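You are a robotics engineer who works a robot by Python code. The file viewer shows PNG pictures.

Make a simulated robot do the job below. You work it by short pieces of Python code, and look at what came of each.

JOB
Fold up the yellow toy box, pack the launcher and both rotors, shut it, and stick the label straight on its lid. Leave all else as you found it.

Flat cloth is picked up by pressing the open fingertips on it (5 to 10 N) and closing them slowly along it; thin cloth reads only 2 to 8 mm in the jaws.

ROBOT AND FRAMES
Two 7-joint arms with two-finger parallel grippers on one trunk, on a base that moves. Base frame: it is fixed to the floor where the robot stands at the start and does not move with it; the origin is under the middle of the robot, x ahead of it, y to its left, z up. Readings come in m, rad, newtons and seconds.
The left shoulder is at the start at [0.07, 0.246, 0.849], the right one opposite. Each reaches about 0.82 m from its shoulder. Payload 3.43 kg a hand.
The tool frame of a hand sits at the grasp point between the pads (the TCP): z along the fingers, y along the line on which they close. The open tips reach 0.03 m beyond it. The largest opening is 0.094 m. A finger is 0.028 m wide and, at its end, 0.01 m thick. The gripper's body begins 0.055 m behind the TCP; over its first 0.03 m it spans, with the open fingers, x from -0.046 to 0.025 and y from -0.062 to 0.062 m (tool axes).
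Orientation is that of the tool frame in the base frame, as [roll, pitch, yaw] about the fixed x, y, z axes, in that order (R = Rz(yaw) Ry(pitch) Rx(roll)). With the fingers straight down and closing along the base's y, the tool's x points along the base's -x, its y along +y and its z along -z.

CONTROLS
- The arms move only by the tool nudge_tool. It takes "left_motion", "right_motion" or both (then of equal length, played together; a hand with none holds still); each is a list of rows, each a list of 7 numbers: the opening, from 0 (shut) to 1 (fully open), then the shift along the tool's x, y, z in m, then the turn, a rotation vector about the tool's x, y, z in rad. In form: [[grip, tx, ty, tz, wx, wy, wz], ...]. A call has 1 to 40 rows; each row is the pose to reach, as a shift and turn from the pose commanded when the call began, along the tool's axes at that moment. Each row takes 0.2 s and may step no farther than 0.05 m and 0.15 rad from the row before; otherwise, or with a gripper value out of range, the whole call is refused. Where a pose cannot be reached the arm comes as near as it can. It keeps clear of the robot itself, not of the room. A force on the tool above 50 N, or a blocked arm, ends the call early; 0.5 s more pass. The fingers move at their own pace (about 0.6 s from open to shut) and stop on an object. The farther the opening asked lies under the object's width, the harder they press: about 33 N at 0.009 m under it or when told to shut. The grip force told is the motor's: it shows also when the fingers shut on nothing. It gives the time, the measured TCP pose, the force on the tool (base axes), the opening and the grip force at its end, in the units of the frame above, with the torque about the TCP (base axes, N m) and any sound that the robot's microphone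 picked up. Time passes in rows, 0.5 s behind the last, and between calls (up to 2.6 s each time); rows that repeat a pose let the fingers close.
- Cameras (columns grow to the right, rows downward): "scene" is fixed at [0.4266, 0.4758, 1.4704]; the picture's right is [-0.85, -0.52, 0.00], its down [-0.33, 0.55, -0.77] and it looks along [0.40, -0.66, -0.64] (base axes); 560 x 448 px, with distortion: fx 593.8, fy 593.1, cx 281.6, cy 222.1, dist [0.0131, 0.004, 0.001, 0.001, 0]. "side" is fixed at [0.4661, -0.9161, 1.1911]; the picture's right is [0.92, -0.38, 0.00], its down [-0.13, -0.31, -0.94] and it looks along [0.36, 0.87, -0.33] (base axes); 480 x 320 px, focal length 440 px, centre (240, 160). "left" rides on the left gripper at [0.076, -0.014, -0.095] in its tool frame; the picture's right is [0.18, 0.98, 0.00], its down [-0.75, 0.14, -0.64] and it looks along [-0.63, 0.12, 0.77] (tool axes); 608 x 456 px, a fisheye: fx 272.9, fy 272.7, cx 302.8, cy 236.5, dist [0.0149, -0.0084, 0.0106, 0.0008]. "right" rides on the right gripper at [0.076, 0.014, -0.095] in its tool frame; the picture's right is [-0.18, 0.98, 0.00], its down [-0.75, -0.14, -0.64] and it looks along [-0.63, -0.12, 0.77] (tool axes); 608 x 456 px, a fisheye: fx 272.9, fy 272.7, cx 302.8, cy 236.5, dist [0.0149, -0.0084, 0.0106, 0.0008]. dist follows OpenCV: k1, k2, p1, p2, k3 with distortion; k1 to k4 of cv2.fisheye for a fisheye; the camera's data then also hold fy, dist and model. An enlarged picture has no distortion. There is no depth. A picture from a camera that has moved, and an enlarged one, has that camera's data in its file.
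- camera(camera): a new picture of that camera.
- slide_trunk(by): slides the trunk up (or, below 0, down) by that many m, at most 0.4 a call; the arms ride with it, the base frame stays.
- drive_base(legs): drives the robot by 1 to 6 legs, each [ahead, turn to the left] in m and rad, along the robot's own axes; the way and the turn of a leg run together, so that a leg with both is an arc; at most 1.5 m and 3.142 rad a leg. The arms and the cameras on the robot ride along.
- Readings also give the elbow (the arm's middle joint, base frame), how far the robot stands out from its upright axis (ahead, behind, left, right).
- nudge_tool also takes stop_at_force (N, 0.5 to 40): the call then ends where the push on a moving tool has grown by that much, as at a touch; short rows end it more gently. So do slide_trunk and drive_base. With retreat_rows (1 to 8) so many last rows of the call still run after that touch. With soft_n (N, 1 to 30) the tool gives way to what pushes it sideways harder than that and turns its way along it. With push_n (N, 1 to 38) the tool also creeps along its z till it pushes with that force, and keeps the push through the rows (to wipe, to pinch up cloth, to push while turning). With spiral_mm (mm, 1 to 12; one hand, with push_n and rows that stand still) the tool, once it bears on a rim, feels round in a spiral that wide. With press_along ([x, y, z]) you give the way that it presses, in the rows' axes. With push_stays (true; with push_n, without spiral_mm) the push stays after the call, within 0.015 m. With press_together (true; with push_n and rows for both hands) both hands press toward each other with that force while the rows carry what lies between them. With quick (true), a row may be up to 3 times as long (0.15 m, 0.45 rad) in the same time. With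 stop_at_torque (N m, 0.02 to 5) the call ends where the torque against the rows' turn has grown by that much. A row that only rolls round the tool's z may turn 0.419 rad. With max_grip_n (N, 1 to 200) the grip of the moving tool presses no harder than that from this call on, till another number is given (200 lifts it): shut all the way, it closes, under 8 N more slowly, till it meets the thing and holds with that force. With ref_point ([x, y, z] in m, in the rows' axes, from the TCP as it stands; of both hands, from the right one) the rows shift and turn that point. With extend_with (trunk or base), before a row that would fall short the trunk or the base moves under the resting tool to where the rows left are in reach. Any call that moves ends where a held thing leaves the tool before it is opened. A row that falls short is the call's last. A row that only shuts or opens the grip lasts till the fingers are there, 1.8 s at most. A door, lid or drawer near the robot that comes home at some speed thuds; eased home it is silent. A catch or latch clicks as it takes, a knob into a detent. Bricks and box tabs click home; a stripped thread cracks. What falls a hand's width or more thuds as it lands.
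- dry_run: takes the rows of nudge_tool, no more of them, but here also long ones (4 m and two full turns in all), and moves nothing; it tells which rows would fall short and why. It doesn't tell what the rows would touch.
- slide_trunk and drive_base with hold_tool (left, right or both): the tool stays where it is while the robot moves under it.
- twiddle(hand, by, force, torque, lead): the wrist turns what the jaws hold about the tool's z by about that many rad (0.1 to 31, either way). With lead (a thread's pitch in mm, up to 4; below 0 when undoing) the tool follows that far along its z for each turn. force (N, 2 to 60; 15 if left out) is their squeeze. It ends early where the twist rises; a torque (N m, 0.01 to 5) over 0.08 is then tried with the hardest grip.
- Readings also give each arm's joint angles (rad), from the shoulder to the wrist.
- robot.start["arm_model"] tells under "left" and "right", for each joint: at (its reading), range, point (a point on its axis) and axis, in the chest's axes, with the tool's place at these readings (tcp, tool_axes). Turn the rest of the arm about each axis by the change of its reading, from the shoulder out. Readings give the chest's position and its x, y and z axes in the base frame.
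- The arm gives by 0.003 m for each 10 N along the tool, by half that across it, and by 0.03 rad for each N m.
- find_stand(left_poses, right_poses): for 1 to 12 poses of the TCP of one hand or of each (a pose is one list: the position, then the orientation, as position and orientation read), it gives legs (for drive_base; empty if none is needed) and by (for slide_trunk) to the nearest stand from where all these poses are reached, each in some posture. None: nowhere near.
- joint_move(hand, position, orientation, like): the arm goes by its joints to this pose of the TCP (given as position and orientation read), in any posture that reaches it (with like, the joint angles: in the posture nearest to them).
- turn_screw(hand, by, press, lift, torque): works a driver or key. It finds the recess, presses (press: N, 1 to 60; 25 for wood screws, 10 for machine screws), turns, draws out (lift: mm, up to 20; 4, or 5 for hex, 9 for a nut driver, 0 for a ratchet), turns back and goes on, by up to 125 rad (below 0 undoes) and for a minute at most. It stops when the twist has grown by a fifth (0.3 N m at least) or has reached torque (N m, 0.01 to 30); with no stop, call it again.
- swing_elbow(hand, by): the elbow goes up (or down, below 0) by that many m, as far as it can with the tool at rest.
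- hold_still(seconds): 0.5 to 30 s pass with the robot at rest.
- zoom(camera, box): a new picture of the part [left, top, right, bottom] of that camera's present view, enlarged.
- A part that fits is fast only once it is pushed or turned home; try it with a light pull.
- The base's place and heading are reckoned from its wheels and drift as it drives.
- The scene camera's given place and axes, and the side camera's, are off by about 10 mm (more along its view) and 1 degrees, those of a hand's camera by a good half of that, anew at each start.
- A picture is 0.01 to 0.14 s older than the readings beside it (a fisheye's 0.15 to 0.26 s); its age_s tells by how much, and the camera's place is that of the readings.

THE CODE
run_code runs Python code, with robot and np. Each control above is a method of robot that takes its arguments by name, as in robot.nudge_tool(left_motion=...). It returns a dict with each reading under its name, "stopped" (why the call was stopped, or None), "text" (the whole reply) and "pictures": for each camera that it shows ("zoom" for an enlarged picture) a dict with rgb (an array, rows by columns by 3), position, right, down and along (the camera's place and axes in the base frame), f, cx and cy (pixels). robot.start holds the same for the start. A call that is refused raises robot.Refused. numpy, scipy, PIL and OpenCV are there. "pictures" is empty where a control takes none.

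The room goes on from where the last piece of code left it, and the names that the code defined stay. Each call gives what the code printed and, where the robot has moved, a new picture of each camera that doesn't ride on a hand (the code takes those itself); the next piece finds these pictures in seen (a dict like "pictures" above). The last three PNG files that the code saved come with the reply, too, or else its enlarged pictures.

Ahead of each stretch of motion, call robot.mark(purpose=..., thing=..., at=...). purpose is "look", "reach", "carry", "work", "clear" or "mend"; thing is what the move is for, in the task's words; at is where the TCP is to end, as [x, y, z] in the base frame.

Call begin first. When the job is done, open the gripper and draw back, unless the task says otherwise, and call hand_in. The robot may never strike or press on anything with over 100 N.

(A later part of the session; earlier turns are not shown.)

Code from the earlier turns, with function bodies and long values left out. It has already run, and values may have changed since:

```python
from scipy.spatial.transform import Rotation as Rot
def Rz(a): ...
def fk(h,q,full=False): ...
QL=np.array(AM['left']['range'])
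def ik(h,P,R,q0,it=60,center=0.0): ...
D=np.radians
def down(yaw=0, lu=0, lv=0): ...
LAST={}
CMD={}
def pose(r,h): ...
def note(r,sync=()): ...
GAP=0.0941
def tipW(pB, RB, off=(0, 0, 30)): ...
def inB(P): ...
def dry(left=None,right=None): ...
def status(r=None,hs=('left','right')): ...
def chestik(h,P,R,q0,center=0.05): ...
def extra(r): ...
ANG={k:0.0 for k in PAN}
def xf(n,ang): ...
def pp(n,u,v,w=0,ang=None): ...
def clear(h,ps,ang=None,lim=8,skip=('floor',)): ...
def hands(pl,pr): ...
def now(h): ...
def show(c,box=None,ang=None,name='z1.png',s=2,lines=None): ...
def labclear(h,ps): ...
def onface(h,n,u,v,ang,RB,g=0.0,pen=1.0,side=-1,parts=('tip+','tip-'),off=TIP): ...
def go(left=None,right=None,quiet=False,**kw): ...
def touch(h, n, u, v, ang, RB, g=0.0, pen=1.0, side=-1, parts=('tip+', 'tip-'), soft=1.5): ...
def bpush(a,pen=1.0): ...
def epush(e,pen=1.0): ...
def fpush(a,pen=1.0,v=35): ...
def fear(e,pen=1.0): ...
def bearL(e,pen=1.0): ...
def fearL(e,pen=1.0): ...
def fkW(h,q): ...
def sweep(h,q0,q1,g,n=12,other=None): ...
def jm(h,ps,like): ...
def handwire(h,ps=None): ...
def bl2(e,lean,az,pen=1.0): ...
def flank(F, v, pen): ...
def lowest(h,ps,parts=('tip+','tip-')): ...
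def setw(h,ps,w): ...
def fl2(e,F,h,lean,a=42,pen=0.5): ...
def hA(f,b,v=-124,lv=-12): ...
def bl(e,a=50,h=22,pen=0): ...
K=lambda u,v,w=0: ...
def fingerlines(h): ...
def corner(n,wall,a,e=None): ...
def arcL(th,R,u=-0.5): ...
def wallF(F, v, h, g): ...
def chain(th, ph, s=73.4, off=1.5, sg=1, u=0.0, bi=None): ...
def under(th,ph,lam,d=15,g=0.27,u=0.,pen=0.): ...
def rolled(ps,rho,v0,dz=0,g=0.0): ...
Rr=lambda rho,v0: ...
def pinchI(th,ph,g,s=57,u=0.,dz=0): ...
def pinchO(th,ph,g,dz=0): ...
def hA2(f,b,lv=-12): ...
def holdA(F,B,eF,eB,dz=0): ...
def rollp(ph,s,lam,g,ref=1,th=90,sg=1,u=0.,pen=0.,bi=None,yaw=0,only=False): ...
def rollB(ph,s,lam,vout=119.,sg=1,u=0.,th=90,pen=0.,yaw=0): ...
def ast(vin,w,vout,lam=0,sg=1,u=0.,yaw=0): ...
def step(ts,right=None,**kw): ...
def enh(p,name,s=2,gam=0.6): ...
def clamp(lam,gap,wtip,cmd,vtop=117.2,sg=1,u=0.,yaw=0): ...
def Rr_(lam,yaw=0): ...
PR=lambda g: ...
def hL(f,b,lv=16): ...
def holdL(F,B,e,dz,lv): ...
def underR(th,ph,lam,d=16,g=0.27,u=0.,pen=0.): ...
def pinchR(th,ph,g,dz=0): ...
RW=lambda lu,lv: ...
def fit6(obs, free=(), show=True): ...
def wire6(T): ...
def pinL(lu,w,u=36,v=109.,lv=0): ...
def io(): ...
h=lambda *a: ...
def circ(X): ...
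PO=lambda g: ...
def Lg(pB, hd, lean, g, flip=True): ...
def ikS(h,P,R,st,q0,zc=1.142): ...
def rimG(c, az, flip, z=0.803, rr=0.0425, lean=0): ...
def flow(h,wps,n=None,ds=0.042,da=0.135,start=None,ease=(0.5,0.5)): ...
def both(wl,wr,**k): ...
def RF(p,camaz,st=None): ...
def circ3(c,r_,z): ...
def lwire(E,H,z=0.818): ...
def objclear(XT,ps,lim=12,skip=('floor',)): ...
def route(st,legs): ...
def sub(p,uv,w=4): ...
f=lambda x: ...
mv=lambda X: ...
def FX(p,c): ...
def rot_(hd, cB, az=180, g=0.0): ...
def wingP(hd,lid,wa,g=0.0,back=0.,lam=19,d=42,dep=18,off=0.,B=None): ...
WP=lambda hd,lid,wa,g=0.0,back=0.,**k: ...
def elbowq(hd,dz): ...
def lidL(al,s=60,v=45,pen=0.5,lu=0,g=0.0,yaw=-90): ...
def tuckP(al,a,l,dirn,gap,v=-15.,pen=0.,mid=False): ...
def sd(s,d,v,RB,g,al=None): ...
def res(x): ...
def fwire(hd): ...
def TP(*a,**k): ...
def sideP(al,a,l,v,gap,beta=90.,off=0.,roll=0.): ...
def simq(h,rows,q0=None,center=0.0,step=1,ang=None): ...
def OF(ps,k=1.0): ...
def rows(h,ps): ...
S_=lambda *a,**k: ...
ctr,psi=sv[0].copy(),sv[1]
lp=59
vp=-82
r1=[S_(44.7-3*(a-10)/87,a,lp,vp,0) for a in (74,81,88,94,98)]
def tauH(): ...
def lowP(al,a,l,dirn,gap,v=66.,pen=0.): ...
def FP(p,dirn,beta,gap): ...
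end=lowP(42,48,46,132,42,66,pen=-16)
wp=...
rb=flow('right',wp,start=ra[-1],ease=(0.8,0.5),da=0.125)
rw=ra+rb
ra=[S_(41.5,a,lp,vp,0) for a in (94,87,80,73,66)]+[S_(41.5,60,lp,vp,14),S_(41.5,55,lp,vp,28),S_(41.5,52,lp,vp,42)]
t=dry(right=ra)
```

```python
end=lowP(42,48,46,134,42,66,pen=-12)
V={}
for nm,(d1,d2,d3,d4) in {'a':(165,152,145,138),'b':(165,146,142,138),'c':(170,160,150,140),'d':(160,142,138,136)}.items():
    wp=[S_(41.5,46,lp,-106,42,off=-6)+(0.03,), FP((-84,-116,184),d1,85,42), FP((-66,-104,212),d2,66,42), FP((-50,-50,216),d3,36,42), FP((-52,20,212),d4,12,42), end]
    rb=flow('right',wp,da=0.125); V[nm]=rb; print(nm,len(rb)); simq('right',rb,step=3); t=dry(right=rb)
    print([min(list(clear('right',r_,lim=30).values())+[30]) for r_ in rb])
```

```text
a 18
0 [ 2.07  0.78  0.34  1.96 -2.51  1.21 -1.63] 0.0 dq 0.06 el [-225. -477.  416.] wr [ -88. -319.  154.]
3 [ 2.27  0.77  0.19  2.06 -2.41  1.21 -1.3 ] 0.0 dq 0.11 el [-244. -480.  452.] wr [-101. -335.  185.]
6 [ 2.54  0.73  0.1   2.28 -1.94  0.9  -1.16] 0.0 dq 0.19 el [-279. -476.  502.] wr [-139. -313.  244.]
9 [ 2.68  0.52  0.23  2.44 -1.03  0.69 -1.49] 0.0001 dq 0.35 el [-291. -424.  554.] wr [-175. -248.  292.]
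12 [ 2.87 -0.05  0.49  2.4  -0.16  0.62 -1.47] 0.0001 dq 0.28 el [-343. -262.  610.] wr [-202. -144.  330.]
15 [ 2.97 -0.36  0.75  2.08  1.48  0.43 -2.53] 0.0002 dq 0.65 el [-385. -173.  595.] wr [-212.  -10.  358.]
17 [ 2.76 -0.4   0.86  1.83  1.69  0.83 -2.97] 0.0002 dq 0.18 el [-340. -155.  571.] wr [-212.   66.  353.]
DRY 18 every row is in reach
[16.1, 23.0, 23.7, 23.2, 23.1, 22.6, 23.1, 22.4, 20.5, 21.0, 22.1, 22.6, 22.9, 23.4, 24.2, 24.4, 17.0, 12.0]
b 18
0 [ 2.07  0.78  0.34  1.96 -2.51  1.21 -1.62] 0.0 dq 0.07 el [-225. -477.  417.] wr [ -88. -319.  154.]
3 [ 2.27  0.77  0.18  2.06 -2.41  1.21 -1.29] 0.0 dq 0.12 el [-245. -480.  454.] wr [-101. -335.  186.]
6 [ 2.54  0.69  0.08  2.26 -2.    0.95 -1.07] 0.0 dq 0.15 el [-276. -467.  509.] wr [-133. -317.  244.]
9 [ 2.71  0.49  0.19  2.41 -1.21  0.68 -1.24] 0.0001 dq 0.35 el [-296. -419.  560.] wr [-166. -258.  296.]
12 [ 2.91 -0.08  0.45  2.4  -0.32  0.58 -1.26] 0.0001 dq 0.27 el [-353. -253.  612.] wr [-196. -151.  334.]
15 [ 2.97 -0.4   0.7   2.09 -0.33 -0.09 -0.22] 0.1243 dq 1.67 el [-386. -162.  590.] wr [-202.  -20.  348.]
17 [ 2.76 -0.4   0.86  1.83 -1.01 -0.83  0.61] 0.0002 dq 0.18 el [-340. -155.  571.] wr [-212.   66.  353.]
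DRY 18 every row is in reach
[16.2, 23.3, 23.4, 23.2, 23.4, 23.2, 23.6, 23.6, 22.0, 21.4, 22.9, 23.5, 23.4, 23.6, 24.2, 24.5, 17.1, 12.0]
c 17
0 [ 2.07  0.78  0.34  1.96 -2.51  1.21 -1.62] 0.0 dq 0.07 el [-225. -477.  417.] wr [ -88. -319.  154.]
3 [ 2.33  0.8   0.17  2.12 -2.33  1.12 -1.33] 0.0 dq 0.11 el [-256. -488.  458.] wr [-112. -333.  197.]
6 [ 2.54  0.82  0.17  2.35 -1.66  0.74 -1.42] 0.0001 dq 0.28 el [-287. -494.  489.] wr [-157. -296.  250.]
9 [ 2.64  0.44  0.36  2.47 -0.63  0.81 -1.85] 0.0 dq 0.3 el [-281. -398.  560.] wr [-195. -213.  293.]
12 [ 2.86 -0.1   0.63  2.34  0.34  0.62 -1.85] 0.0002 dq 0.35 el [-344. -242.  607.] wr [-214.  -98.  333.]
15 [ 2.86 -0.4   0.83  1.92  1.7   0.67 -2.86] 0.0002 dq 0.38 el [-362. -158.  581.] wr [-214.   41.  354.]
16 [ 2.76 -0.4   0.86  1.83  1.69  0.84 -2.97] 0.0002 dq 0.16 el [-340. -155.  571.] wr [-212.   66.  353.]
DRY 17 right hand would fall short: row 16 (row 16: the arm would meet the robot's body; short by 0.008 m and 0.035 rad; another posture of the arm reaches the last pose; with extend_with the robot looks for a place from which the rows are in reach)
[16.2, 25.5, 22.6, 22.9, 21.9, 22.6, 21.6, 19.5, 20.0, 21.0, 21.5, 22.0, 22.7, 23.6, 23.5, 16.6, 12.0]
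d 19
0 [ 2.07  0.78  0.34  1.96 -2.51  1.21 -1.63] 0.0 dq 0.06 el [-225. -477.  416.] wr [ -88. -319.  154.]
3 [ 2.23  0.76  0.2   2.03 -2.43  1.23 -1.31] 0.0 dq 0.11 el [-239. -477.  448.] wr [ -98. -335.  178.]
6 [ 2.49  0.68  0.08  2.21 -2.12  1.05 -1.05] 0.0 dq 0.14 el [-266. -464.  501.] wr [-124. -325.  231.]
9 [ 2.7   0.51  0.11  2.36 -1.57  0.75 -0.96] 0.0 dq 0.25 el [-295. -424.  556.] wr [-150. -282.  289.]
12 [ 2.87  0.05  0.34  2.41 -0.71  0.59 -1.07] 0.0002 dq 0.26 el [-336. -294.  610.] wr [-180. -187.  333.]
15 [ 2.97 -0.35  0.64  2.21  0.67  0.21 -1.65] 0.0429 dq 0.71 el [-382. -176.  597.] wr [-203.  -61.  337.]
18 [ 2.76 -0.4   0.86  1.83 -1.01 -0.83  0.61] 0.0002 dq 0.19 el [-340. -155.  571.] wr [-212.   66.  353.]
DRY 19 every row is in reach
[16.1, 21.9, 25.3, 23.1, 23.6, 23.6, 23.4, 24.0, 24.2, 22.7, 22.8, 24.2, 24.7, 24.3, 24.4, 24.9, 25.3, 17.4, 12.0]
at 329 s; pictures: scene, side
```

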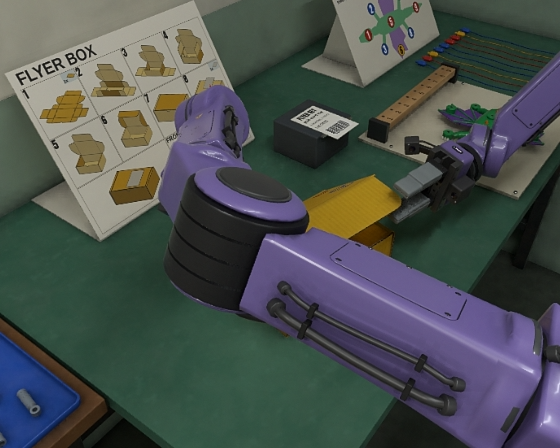

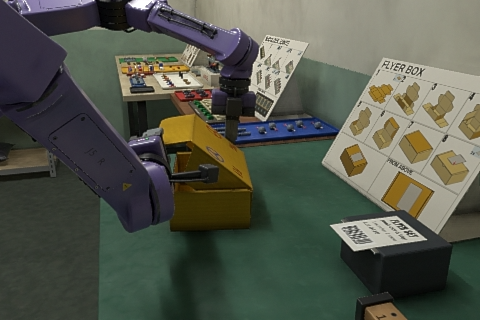

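```python
def AE(p,az,el,roll,gap):
    # az: 0 = pointing to +u, 90 = to +v; el: down angle; roll 0: tool y in the vertical plane (pointing down)
    RB=Rz(D(az))@down(90,-(90-el),0)@Rot.from_rotvec([0,0,D(roll)]).as_matrix(); return (*tipW(p,RB),gap/GAP/1000)
def toAE(ps):
    RB=Rz(psi).T@ps[1]; z=RB[:,2]; az=np.degrees(np.arctan2(z[1],z[0])); el=np.degrees(np.arcsin(-z[2])); R0=Rz(D(az))@down(90,-(90-el),0)
    return inB(ps[0]+ps[1][:,2]*0.03).round(0),round(az),round(el),round(np.degrees(Rot.from_matrix(R0.T@RB).as_rotvec()[2]))
print(toAE(now('right')),toAE(end))
def simq2(h,rw,center=0.0,q0=None):
    q=np.array(LAST[h+'_joint angles'] if q0 is None else q0); Q=[q]; E=[]
    Rc=np.array(LAST['chest axes']).T; C=np.array(LAST['chest position'])
    for r_ in rw:
        q,e=ik(h,Rc.T@(r_[0]-C),Rc.T@r_[1],q,it=14 if center else 25,center=center); Q.append(q); E.append(e)
    return np.array(Q),max(E)
import itertools
res=[]
for e1,e2,e3,ro in itertools.product((6,14,22),(22,30,38),(36,44),(0,15,30)):
    wp=[S_(41.5,48,lp,-106,42,off=-5)+(0.03,), AE((-84,-116,182),86,e1,ro*0.5,42), AE((-70,-104,210),70,e2,ro,42), AE((-56,-50,214),42,e3,ro*0.8,42), AE((-56,20,210),14,45,ro*0.3,42), end]
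    rb=flow('right',wp,da=0.125); Q,e=simq2('right',rb); res.append((np.abs(np.diff(Q,axis=0)).max(),e,(e1,e2,e3,ro),len(rb),Q[-1].round(2),Q[:,3].max().round(2),Q[:,4].min().round(2)))
for x in sorted(res,key=lambda x:x[0]+50*x[1])[:25]: print(np.round(x[0],2),round(x[1],4),*x[2:])
```

```text
(array([-87., -81., 152.]), 90, 0, -11) (array([-60.,  66., 194.]), 0, 46, 0)
0.53 0.0868 (14, 38, 44, 30) 19 [ 2.77 -0.4   0.86  1.83 -1.01 -0.83  0.6 ] 2.35 -2.52
0.53 0.0873 (22, 38, 44, 30) 19 [ 2.77 -0.4   0.86  1.83 -1.01 -0.83  0.6 ] 2.35 -2.52
0.52 0.088 (6, 38, 44, 30) 19 [ 2.77 -0.4   0.86  1.83 -1.01 -0.83  0.6 ] 2.35 -2.52
0.54 0.0881 (6, 30, 44, 30) 19 [ 2.77 -0.4   0.86  1.83 -1.01 -0.83  0.6 ] 2.37 -2.52
0.53 0.0889 (22, 30, 44, 30) 19 [ 2.77 -0.4   0.86  1.83 -1.01 -0.83  0.6 ] 2.37 -2.52
0.56 0.0912 (14, 22, 44, 30) 19 [ 2.77 -0.4   0.86  1.83 -1.01 -0.83  0.6 ] 2.39 -2.52
0.57 0.0911 (14, 30, 44, 30) 18 [ 2.77 -0.4   0.86  1.83 -1.01 -0.83  0.6 ] 2.37 -2.52
0.65 0.0902 (6, 38, 44, 15) 18 [ 2.77 -0.4   0.86  1.83 -1.01 -0.83  0.6 ] 2.35 -2.52
0.66 0.0905 (22, 38, 44, 15) 18 [ 2.77 -0.4   0.86  1.83 -1.01 -0.83  0.6 ] 2.35 -2.52
0.67 0.0905 (22, 30, 44, 15) 18 [ 2.77 -0.4   0.86  1.83 -1.01 -0.83  0.6 ] 2.37 -2.52
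0.66 0.0908 (14, 38, 44, 15) 18 [ 2.77 -0.4   0.86  1.83 -1.01 -0.83  0.6 ] 2.35 -2.52
0.68 0.0912 (6, 30, 44, 15) 18 [ 2.77 -0.4   0.86  1.83 -1.01 -0.83  0.6 ] 2.37 -2.52
0.7 0.091 (14, 22, 44, 15) 18 [ 2.77 -0.4   0.86  1.83 -1.01 -0.83  0.6 ] 2.39 -2.52
0.69 0.0915 (14, 30, 44, 15) 18 [ 2.77 -0.4   0.86  1.83 -1.01 -0.83  0.6 ] 2.37 -2.52
0.7 0.0914 (6, 22, 44, 15) 18 [ 2.77 -0.4   0.86  1.83 -1.01 -0.83  0.6 ] 2.39 -2.52
0.62 0.0933 (22, 22, 44, 30) 19 [ 2.77 -0.4   0.86  1.83 -1.01 -0.83  0.6 ] 2.39 -2.52
0.64 0.094 (6, 22, 44, 30) 18 [ 2.77 -0.4   0.86  1.83 -1.01 -0.83  0.6 ] 2.39 -2.52
0.69 0.0945 (22, 22, 44, 15) 18 [ 2.77 -0.4   0.86  1.83 -1.01 -0.83  0.6 ] 2.39 -2.52
0.87 0.1004 (14, 38, 44, 0) 18 [ 2.76 -0.4   0.86  1.83 -1.01 -0.83  0.6 ] 2.35 -2.52
0.89 0.1017 (22, 30, 44, 0) 18 [ 2.76 -0.4   0.86  1.83 -1.01 -0.83  0.6 ] 2.37 -2.52
0.89 0.1018 (22, 38, 44, 0) 19 [ 2.76 -0.4   0.86  1.83 -1.01 -0.83  0.6 ] 2.35 -2.52
0.89 0.1019 (6, 38, 44, 0) 19 [ 2.76 -0.4   0.86  1.83 -1.01 -0.83  0.6 ] 2.35 -2.52
0.9 0.1025 (14, 30, 44, 0) 18 [ 2.76 -0.4   0.86  1.83 -1.01 -0.83  0.6 ] 2.37 -2.52
0.9 0.1025 (6, 30, 44, 0) 18 [ 2.76 -0.4   0.86  1.83 -1.01 -0.83  0.6 ] 2.37 -2.52
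0.92 0.1043 (14, 22, 44, 0) 18 [ 2.76 -0.4   0.86  1.83 -1.01 -0.83  0.6 ] 2.39 -2.52
at 329 s; pictures: none, as the robot has not moved
```

```python
Rc=np.array(LAST['chest axes']).T; C=np.array(LAST['chest position'])
def jpath(h,q0,q1,g,n=20):
    out=[]
    for s_ in np.linspace(0,1,n+1):
        p,r_=fk(h,q0+(q1-q0)*s_)[:2]; out.append((Rc@p+C,Rc@r_,g))
    return out
sols=[]
for seed in ([1.9,0.1,1,2.1,-1.8,-1.9,1.3],[1.5,0.3,1.4,1.9,-1.8,-1.4,1.0],[1.2,0.3,1.7,1.9,-2.0,-1.4,1.0],[2.2,-0.1,0.9,1.9,-1.5,-1.4,1.0]):
    q,e=chestik('right',end[0],end[1],seed,center=0); pts=fk('right',q,True)[2]; print(q.round(2),round(e,4),'el',inB(Rc@pts[3]+C).round(0)); sols.append(q)
q0=np.array(LAST['right_joint angles'])
w1=S_(41.5,46,lp,-112,42,off=-12); w2=AE((-84,-120,195),86,8,10,42)
rb=flow('right',[w1+(0.03,),w2]); Q,e=simq2('right',rb); print(len(rb),Q[-1].round(2))
for qs,nm in((q0,'now'),(Q[-1],'w2')):
  for q in sols[:2]:
    jp=jpath('right',qs,q,42/94.1,16); print(nm,[tuple(toAE(p)[0].astype(int).tolist()) for p in jp[::2]]); print('   ',[min(list(clear('right',r_,lim=30).values())+[30]) for r_ in jp], min(hands(now('left'),r_) for r_ in jp[8:]))
```

```text
[ 1.98  0.02  1.31  1.83 -1.41 -1.78  0.92] 0.0 el [-175. -253.  449.]
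[ 1.85  0.05  1.41  1.83 -1.45 -1.93  0.94] 0.0 el [-163. -260.  415.]
[ 1.61  0.07  1.58  1.83 -1.51 -2.18  0.97] 0.0001 el [-152. -264.  353.]
[ 2.29 -0.09  1.11  1.83 -1.31 -1.41  0.85] 0.0 el [-223. -226.  518.]
5 [ 2.43  0.72  0.11  2.11 -2.41  1.12 -1.22]
now [(-88, -82, 154), (-65, -40, 128), (-43, -7, 109), (-26, 18, 98), (-16, 37, 98), (-15, 48, 107), (-23, 56, 126), (-39, 61, 156), (-60, 66, 194)]
    [14.2, 0.0, 0.0, 0.0, 0.0, 0.0, 0.0, 0.0, 0.0, 0.0, 0.0, 0.0, 0.0, 0.0, 0.0, 0.0, 12.0] 17.3
now [(-88, -82, 154), (-67, -39, 123), (-47, -5, 99), (-30, 20, 86), (-21, 38, 85), (-21, 49, 95), (-28, 56, 117), (-42, 61, 150), (-60, 66, 194)]
    [14.2, 0.0, 0.0, 0.0, 0.0, 0.0, 0.0, 0.0, 0.0, 0.0, 0.0, 0.0, 0.0, 0.0, 0.0, 0.0, 12.0] 22.9
w2 [(-84, -120, 195), (-56, -87, 160), (-30, -59, 134), (-11, -33, 119), (0, -10, 115), (-1, 12, 121), (-13, 32, 136), (-34, 50, 161), (-60, 66, 194)]
    [30, 13.2, 10.0, 0.0, 0.0, 0.0, 0.0, 0.0, 0.0, 0.0, 0.0, 0.0, 0.0, 0.0, 0.0, 0.0, 12.0] 25.2
w2 [(-84, -120, 195), (-58, -86, 154), (-34, -56, 124), (-16, -30, 106), (-7, -6, 101), (-9, 16, 107), (-21, 35, 126), (-39, 52, 155), (-60, 66, 194)]
    [30, 12.7, 4.6, 0.0, 0.0, 0.0, 0.0, 0.0, 0.0, 0.0, 0.0, 0.0, 0.0, 0.0, 0.0, 0.0, 12.0] 27.3
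at 329 s; pictures: none, as the robot has not moved
```

```python
rng=np.random.default_rng(0)
def mkp(x):
    u1,w1_,az1,e1,r1_,u2,v2,w2_,az2,e2,r2_,u3,v3,w3_,az3,e3,r3_,u4,w4_,az4,e4,r4_=x
    return [S_(41.5,50,lp,-105,42,off=-4)+(0.03,), AE((u1,-116,w1_),az1,e1,r1_,42), AE((u2,v2,w2_),az2,e2,r2_,42), AE((u3,v3,w3_),az3,e3,r3_,42), AE((u4,35,w4_),az4,e4,r4_,42), end]
def cost(x,full=False):
    rb=flow('right',mkp(x),da=0.125); c=0; info=[]
    for cen in (0.0,0.01):
        Q,e=simq2('right',rb,cen); dq=np.abs(np.diff(Q,axis=0)).max(); mg=np.minimum(Q-QL[:,0],QL[:,1]-Q).min()
        c+=Q[:,0].max()+2*max(dq-0.3,0)+30*e+3*max(0.12-mg,0); info.append((Q[-1].round(2),Q[:,0].max().round(2),round(dq,2),round(mg,2)))
    c+=0.06*len(rb)
    if full: return rb,info
    return c
x0=np.array([-84,182,86,8,0, -66,-100,208,68,20,0, -56,-45,212,40,36,0, -56,208,10,44,0],float)
lo=np.array([-100,178,60,-15,-40, -90,-115,200,30,-10,-50, -90,-80,204,0,0,-50, -80,202,-20,20,-40],float)
hi=np.array([-60,200,100,30,50, -20,-60,225,90,50,60, -20,0,225,70,60,60, -40,220,40,60,40],float)
import time as T_; t0=T_.time(); best=(cost(x0),x0); print(best[0])
while T_.time()-t0<50:
    x=np.clip(best[1]+(hi-lo)*rng.normal(size=len(x0))*rng.choice([0.08,0.2,0.4])*(rng.random(len(x0))<0.4),lo,hi); c=cost(x)
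    if c<best[0]: best=(c,x)
print(best[0],best[1].round(0)); rb,info=cost(best[1],True); print(len(rb),info); simq('right',rb,step=2);
```

```text
18.778199007780497
8.128266855929628 [ -96.  198.   88.    1.   -8.  -62. -104.  208.   65.   14.    0.  -61.  -66.  212.   60.   31.  -34.  -62.  211.    5.   37.   40.]
33 [(array([ 2.62, -0.29,  0.93,  1.83,  1.46,  1.01, -2.97]), np.float64(2.79), np.float64(0.25), np.float64(0.03)), (array([ 2.54, -0.24,  0.97,  1.83,  1.35,  1.11, -2.99]), np.float64(2.78), np.float64(0.25), np.float64(0.01))]
0 [ 2.06  0.78  0.35  1.95 -2.52  1.21 -1.66] 0.0 dq 0.05 el [-225. -478.  414.] wr [ -86. -319.  152.]
2 [ 2.37  0.88  0.19  2.15 -2.43  1.05 -1.53] 0.0 dq 0.14 el [-272. -505.  454.] wr [-115. -334.  210.]
4 [ 2.5   0.9   0.17  2.27 -2.08  0.75 -1.52] 0.0001 dq 0.2 el [-290. -510.  469.] wr [-138. -317.  239.]
6 [ 2.56  0.91  0.23  2.35 -1.66  0.48 -1.68] 0.0001 dq 0.16 el [-299. -511.  476.] wr [-151. -293.  268.]
8 [ 2.61  0.79  0.29  2.36 -1.45  0.36 -1.89] 0.0001 dq 0.13 el [-296. -487.  505.] wr [-150. -269.  296.]
10 [ 2.7   0.55  0.31  2.37 -1.19  0.37 -2.13] 0.0 dq 0.13 el [-297. -431.  554.] wr [-154. -238.  319.]
12 [ 2.74  0.33  0.32  2.4  -0.89  0.55 -2.22] 0.0001 dq 0.16 el [-302. -373.  583.] wr [-170. -213.  318.]
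14 [ 2.75  0.19  0.39  2.43 -0.6   0.71 -2.19] 0.0 dq 0.14 el [-305. -329.  594.] wr [-190. -186.  313.]
16 [ 2.77  0.07  0.49  2.44 -0.31  0.81 -2.13] 0.0 dq 0.15 el [-311. -292.  599.] wr [-208. -156.  310.]
18 [ 2.78 -0.03  0.6   2.41 -0.    0.86 -2.06] 0.0 dq 0.16 el [-319. -262.  601.] wr [-223. -122.  311.]
20 [ 2.79 -0.1   0.71  2.36  0.31  0.87 -2.01] 0.0 dq 0.16 el [-326. -239.  600.] wr [-234.  -87.  315.]
22 [ 2.78 -0.15  0.8   2.28  0.63  0.89 -2.  ] 0.0 dq 0.15 el [-329. -223.  597.] wr [-241.  -51.  322.]
24 [ 2.75 -0.18  0.87  2.18  0.9   0.93 -2.02] 0.0 dq 0.13 el [-324. -213.  591.] wr [-242.  -17.  331.]
26 [ 2.7  -0.2   0.92  2.06  1.12  1.   -2.05] 0.0 dq 0.1 el [-313. -206.  583.] wr [-237.   15.  342.]
28 [ 2.68 -0.23  0.93  1.98  1.27  0.98 -2.35] 0.0 dq 0.17 el [-310. -199.  579.] wr [-229.   33.  350.]
30 [ 2.65 -0.26  0.93  1.9   1.39  0.98 -2.7 ] 0.0 dq 0.18 el [-305. -188.  572.] wr [-220.   51.  352.]
32 [ 2.62 -0.29  0.93  1.83  1.46  1.01 -2.97] 0.0 dq 0.09 el [-300. -179.  564.] wr [-213.   66.  353.]
at 329 s; pictures: none, as the robot has not moved
```

```python
def lower_elbow(h,q,dz):
    q=np.array(q); p,r_,pts,axs=fk(h,q,True); z0=(Rc@pts[3])[2]
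    for k in range(400):
        p1,r1,pts,axs=fk(h,q,True); J=np.r_[np.cross(axs,p1-pts).T,axs.T]; n=np.linalg.svd(J)[2][-1]
        g=(Rc@(fk(h,q+1e-4*n,True)[2][3]-pts[3]))[2]
        if abs((Rc@pts[3])[2]-z0)>=abs(dz): break
        q=ik(h,p,r_,q+0.02*n*np.sign(g)*np.sign(dz),it=5)[0]
    return q
for mid in (AE((-72,-106,208),72,20,-5,42),AE((-72,-106,208),70,12,-10,42),AE((-68,-100,210),64,20,-10,42)):
  r1=flow('right',[S_(41.5,49,lp,-105,42,off=-4)+(0.03,), AE((-86,-116,182),85,6,-5,42), mid],da=0.125); Q,e=simq2('right',r1,0.01)
  print('part1',len(r1),Q[-1].round(2),inB(Rc@fk('right',Q[-1],True)[2][3]+C).round(0),[min(list(clear('right',r_,lim=30).values())+[30]) for r_ in r1])
  for dz in (-0.10,-0.13):
    q1=lower_elbow('right',Q[-1],dz)
    r2=flow('right',[AE((-60,-55,210),40,30,-18,42), AE((-56,15,208),14,40,-8,42), end],da=0.125,start=r1[-1])
    for cen in (0,0.01):
        Q2,e=simq2('right',r2,cen,q1); print('  ',dz,cen,q1.round(2),len(r2),Q2[-1].round(2),round(e,4),np.abs(np.diff(Q2,axis=0)).max().round(2),Q2[:,3].max().round(2))
```

```text
part1 6 [ 2.66  0.72  0.12  2.31 -1.99  0.63 -1.38] [-299. -474.  522.] [15.0, 24.4, 26.5, 29.3, 29.1, 26.4]
   -0.1 0 [ 2.46  1.16  0.43  2.31 -2.84  0.26 -0.56] 14 [ 2.18 -0.04  1.18  1.83 -1.35 -1.55  0.88] 0.0001 0.25 2.47
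   -0.1 0.01 [ 2.46  1.16  0.43  2.31 -2.84  0.26 -0.56] 14 [ 2.12 -0.02  1.22  1.83 -1.37 -1.62  0.89] 0.0 0.26 2.47
   -0.13 0 [ 2.45  1.16  0.43  2.31 -2.86  0.26 -0.53] 14 [ 2.2  -0.05  1.17  1.83 -1.35 -1.53  0.88] 0.0001 0.25 2.47
   -0.13 0.01 [ 2.45  1.16  0.43  2.31 -2.86  0.26 -0.53] 14 [ 2.14 -0.03  1.21  1.83 -1.37 -1.6   0.89] 0.0 0.26 2.47
part1 6 [ 2.55  0.91  0.17  2.32 -1.96  0.63 -1.65] [-297. -511.  474.] [14.7, 25.4, 25.6, 26.6, 25.0, 22.2]
   -0.1 0 [ 2.19  1.3   0.63  2.32 -2.64  0.26 -0.98] 14 [ 1.83  0.06  1.43  1.83 -1.45 -1.95  0.94] 0.0001 0.3 2.48
   -0.1 0.01 [ 2.19  1.3   0.63  2.32 -2.64  0.26 -0.98] 14 [ 1.82  0.06  1.43  1.83 -1.45 -1.96  0.94] 0.0 0.32 2.48
   -0.13 0 [ 2.04  1.34  0.78  2.32 -2.86  0.23 -0.76] 14 [ 2.03  0.01  1.28  1.83 -1.4  -1.73  0.91] 0.0001 0.25 2.48
   -0.13 0.01 [ 2.04  1.34  0.78  2.32 -2.86  0.23 -0.76] 14 [ 1.98  0.02  1.32  1.83 -1.41 -1.78  0.92] 0.0 0.26 2.48
part1 7 [ 2.64  0.88  0.22  2.39 -1.56  0.38 -1.78] [-307. -506.  491.] [14.9, 24.5, 26.2, 28.3, 28.9, 26.0, 22.3]
   -0.1 0 [ 2.35  1.23  0.56  2.39 -0.33  0.01 -3.  ] 13 [ 2.5  -0.21  0.99  1.83  1.3   1.16 -3.  ] 0.0001 0.23 2.48
   -0.1 0.01 [ 2.35  1.23  0.56  2.39 -0.33  0.01 -3.  ] 13 [ 2.59 -0.27  0.94  1.83  1.43  1.04 -2.97] 0.0 0.23 2.48
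   -0.13 0 [ 2.35  1.23  0.56  2.39 -0.33  0.01 -3.  ] 13 [ 2.5  -0.21  0.99  1.83  1.3   1.16 -3.  ] 0.0001 0.23 2.48
   -0.13 0.01 [ 2.35  1.23  0.56  2.39 -0.33  0.01 -3.  ] 13 [ 2.59 -0.27  0.94  1.83  1.43  1.04 -2.97] 0.0 0.23 2.48
at 329 s; pictures: none, as the robot has not moved
```

```python
mid=AE((-72,-106,208),72,14,-10,42)
r1=flow('right',[S_(41.5,49,lp,-105,42,off=-4)+(0.03,), AE((-86,-116,182),85,5,-6,42), mid],da=0.125); t=dry(right=r1)
if 'every row' in t:
    robot.mark(purpose="reach",thing="yellow toy box tuck flap, from the front",at=end[0].tolist())
    r=go(right=r1); print(inB(LAST['right_elbow']).round(0),np.round(LAST['right_joint angles'],2))
    q_=np.array(LAST['right_joint angles']); Rc=np.array(LAST['chest axes']).T; C=np.array(LAST['chest position'])
    r2=flow('right',[AE((-60,-55,210),40,30,-18,42), AE((-56,15,208),14,40,-8,42), end],da=0.125)
    for dz in (0,-0.03,-0.06,-0.09,-0.12):
        q1=lower_elbow('right',q_,dz) if dz else q_
        Q2,e=simq2('right',r2,0.005,q1); print('  ',dz,q1.round(2),len(r2),Q2[-1].round(2),round(e,4),np.abs(np.diff(Q2,axis=0)).max().round(2),Q2[:,3].max().round(2))
```

```text
DRY 5 every row is in reach
 >> None | stops so far: 1, the hardest at 54 N
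 l tcp [ 48.1 118.1 104.2] err [ 0.9 -1.7  9.4] 0.013 F [-0.7  0.9 20.5] T [-0.2  -0.   -0.03] gap 0.0 25.7 q [ 1.8  0.4  1.1  1.2 -0.7 -1.6 -0.5]
 r tcp [ -80.  -132.5  214.7] err [ 1.   1.1 -0.6] 0.005 F [-0.9  0.3  0.9] T [ 0.01 -0.03  0.03] gap 0.042 0.2 q [ 2.6  0.9  0.2  2.3 -2.   0.7 -1.6]
[-289. -498.  488.] [ 2.57  0.85  0.16  2.29 -2.04  0.65 -1.56]
   0 [ 2.57  0.85  0.16  2.29 -2.04  0.65 -1.56] 14 [ 2.77 -0.4   0.86  1.83  1.7   0.83 -2.97] 0.0119 0.52 2.48
   -0.03 [ 2.52  1.    0.25  2.29 -2.17  0.51 -1.42] 14 [ 1.74  0.06  1.49  1.83 -1.48 -2.05  0.95] 0.0 0.73 2.48
   -0.06 [ 2.45  1.12  0.35  2.29 -2.36  0.4  -1.23] 14 [ 1.75  0.06  1.48  1.83 -1.47 -2.04  0.95] 0.0 0.51 2.48
   -0.09 [ 2.32  1.22  0.5   2.29 -2.65  0.32 -0.96] 14 [ 1.89  0.04  1.38  1.83 -1.44 -1.88  0.93] 0.0 0.29 2.48
   -0.12 [ 2.21  1.28  0.62  2.29 -2.86  0.29 -0.75] 14 [ 2.04  0.01  1.27  1.83 -1.39 -1.71  0.91] 0.0 0.26 2.48
at 330 s; pictures: scene, side
```

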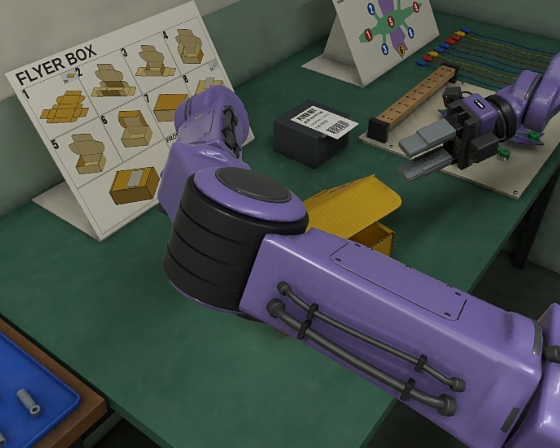

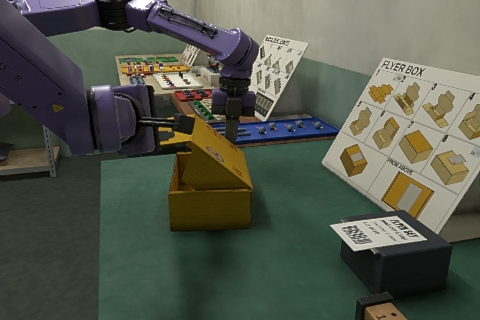

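```python
r=robot.swing_elbow(hand='right',by=-0.095); note(r); extra(r); status(hs=('right',)); print(inB(LAST['right_elbow']).round(0),np.round(LAST['right_joint angles'],2))
r2=flow('right',[AE((-60,-55,210),40,30,-18,42), AE((-56,15,208),14,40,-8,42), end],da=0.125)
Q2,e=simq2('right',r2,0.005); print(Q2[-1].round(2),e,np.abs(np.diff(Q2,axis=0)).max().round(2))
print([min(list(clear('right',r_,lim=30).values())+[30]) for r_ in r2])
t=dry(right=r2)
if 'every row' in t and Q2[-1][0]<2.3 and np.linalg.norm(pose(LAST,'right')[0]-CMD['right'][0])<0.006:
    r=go(right=r2); pa=show('right',name='a.png'); pl_=show('left',name='c.png'); pb=show('side',[130,90,330,250],name='b.png',s=2)
```

```text
>> None | stops so far: 1, the hardest at 54 N
 r tcp [ -81.  -132.8  213.6] err [-0.   0.9 -1.7] 0.006 F [0.5 0.4 0.4] T [ 0.04 -0.02  0.01] gap 0.042 0.1 q [ 2.3  1.2  0.5  2.3 -2.7  0.3 -0.9]
[-319. -557.  391.] [ 2.27  1.25  0.54  2.29 -2.71  0.31 -0.91]
[ 1.9   0.04  1.36  1.83 -1.44 -1.86  0.93] 7.093359653664234e-14 0.28
[20.7, 17.4, 17.8, 18.6, 19.0, 19.5, 20.1, 20.7, 21.2, 21.6, 21.4, 18.6, 14.3, 12.0]
DRY 14 every row is in reach
 >> None | stops so far: 1, the hardest at 54 N
 l tcp [ 48.1 118.1 104.2] err [ 0.9 -1.7  9.4] 0.016 F [ 0.5  1.3 20.9] T [-0.2  -0.06  0.01] gap 0.0 25.4 q [ 1.8  0.4  1.1  1.2 -0.7 -1.6 -0.5]
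 r tcp [-80.3  67.4 214.2] err [ 0.2  1.4 -1.8] 0.004 F [0.2 0.6 0.8] T [-0.03  0.02 -0.01] gap 0.042 0.1 q [ 2.   0.   1.3  1.8 -1.4 -1.8  0.9]
at 335 s; pictures: scene, side, a.png, c.png, b.png
```

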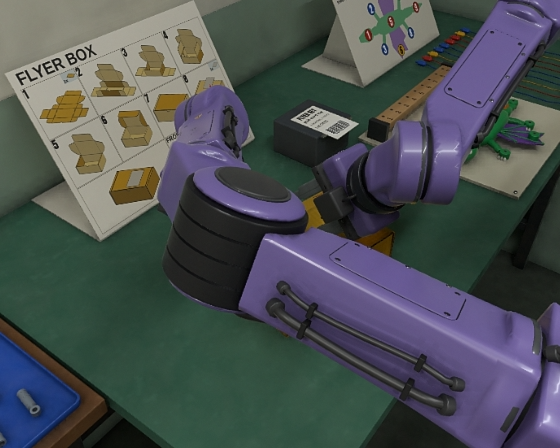

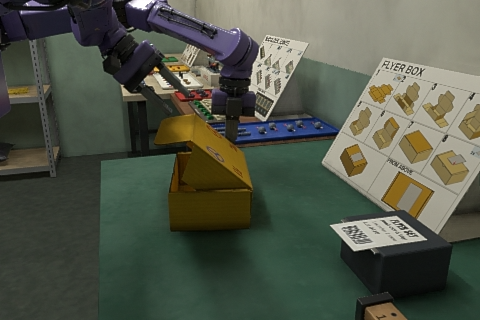

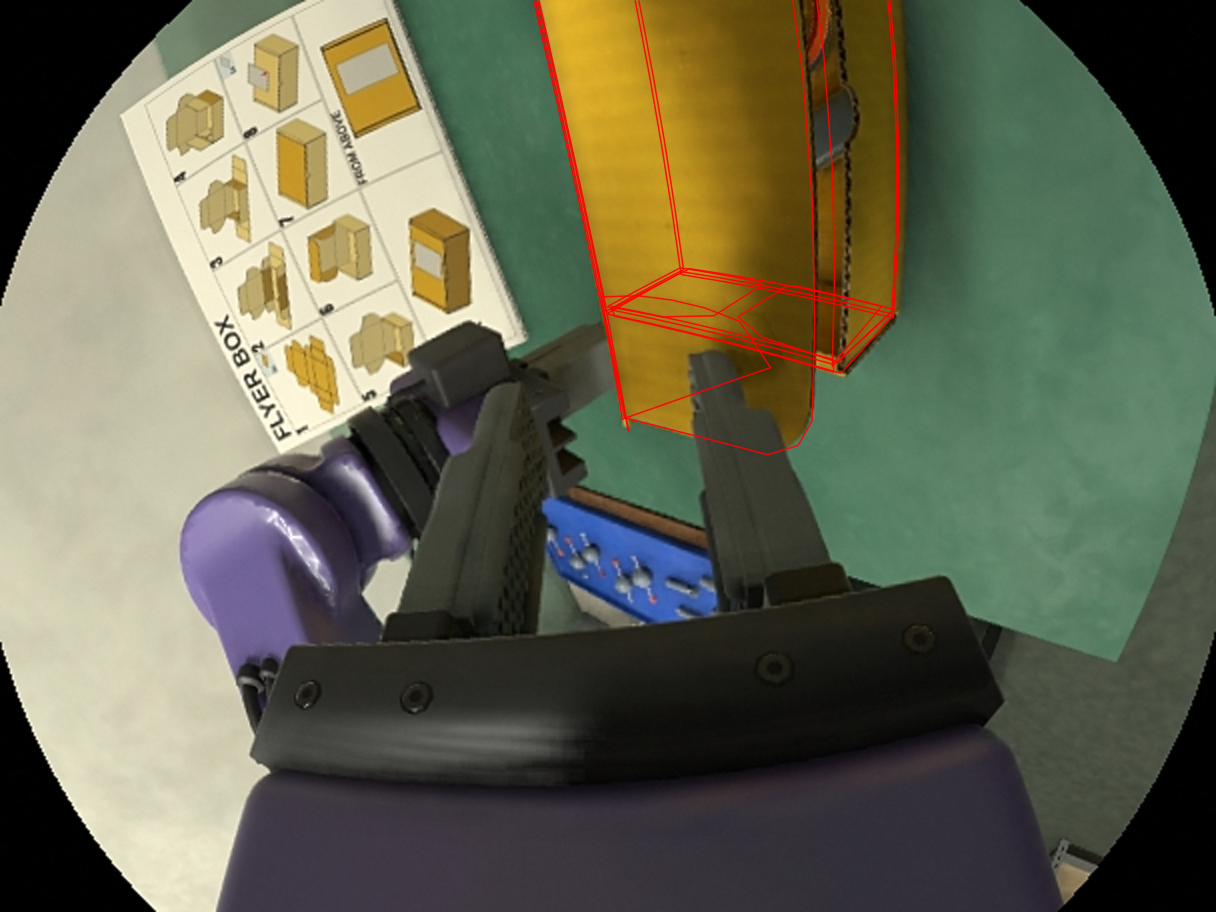

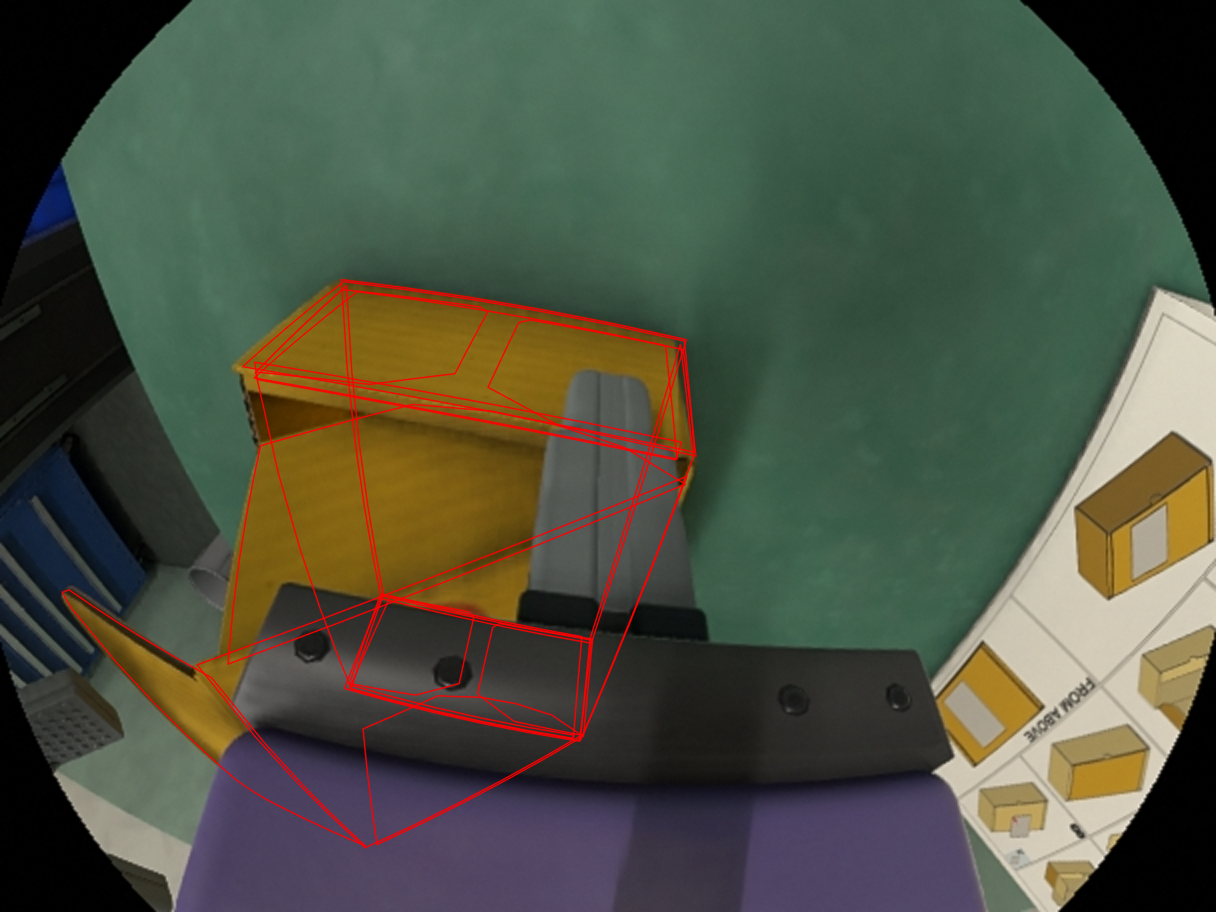

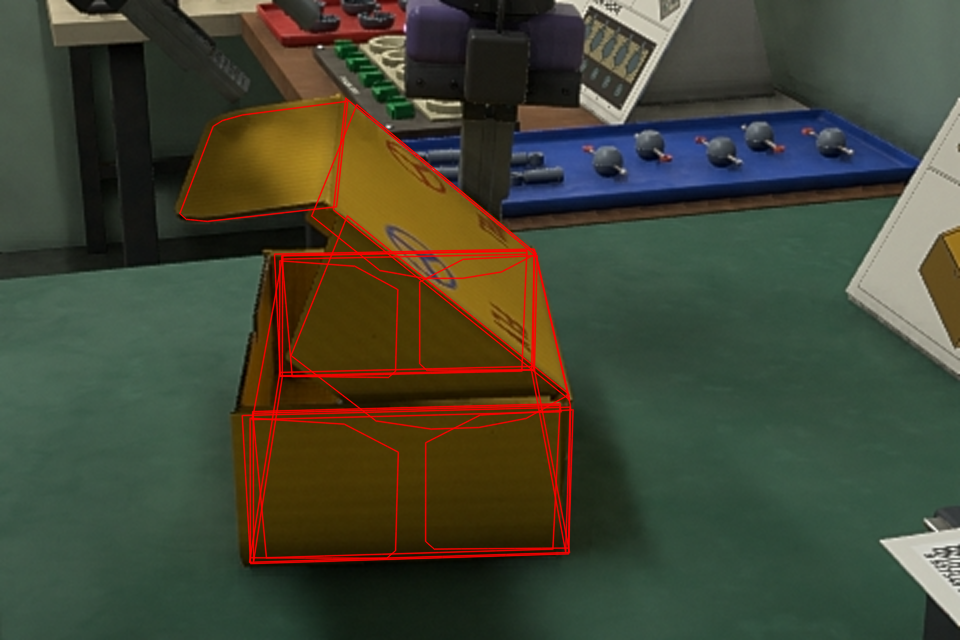

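```python
ANG['F']=89.5; OFR=np.array([0.,0,0]); AL=41.7
r3=[lowP(AL,48,43,134,48,pen=-5)]+[lowP(AL,a,41,134,48) for a in (52,60,69,78,87,95,102,107,109)]
for a,r_ in zip((48,52,60,69,78,87,95,102,107,109),r3): print(a,toAE(r_)[0],clear('right',r_,{'tuck':a},lim=9),hands(now('left'),r_))
t=dry(right=r3)
if 'every row' in t:
    robot.mark(purpose="work",thing="yellow toy box: tuck the flap in behind the front wall",at=r3[-1][0].tolist())
    r=go(right=r3); ANG['tuck']=109; print(tauH())
    pa=show('right',name='a.png'); pl_=show('left',name='c.png'); pb=show('side',[130,90,330,250],name='b.png',s=2)
```

```text
48 [-56.  66. 189.] {'tip+:tuck': 4.4} 33.3
52 [-53.  66. 181.] {'tip+:tuck': 0.0} 30.4
60 [-52.  66. 174.] {'tip+:tuck': 0.0} 29.0
69 [-50.  66. 167.] {'tip+:tuck': 0.0} 26.3
78 [-46.  66. 160.] {'tip+:tuck': 0.0} 22.4
87 [-42.  66. 154.] {'tip-:lid': 5.5, 'tip+:tuck': 0.0, 'tip-:tuck': 7.0} 19.4
95 [-37.  66. 150.] {'tip-:lid': 5.4, 'tip+:tuck': 0.0, 'tip-:tuck': 7.1} 17.3
102 [-33.  66. 147.] {'tip-:lid': 5.9, 'tip+:tuck': 0.0, 'tip-:tuck': 7.9} 15.0
107 [-30.  66. 145.] {'tip-:lid': 6.7, 'tip+:tuck': 0.0, 'tip-:tuck': 8.8} 14.1
109 [-29.  66. 145.] {'tip-:lid': 7.1, 'tip+:tuck': 0.0} 14.0
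DRY 10 every row is in reach
 >> None | stops so far: 1, the hardest at 54 N
 l tcp [ 48.1 118.1 104.2] err [ 0.9 -1.7  9.4] 0.017 F [ 0.5  1.1 19.6] T [-0.2  -0.04  0.07] gap 0.0 25.7 q [ 1.8  0.4  1.1  1.2 -0.7 -1.6 -0.5]
 r tcp [-51.4  69.6 167. ] err [-1.6  3.6  0.9] 0.005 F [-5.6  0.7  1.9] T [ 0.05  0.17 -0.01] gap 0.0482 0.4 q [ 1.8  0.   1.3  1.7 -1.6 -1.7  0.9]
(0.206, -0.117)
at 337 s; pictures: scene, side, a.png, c.png, b.png
```

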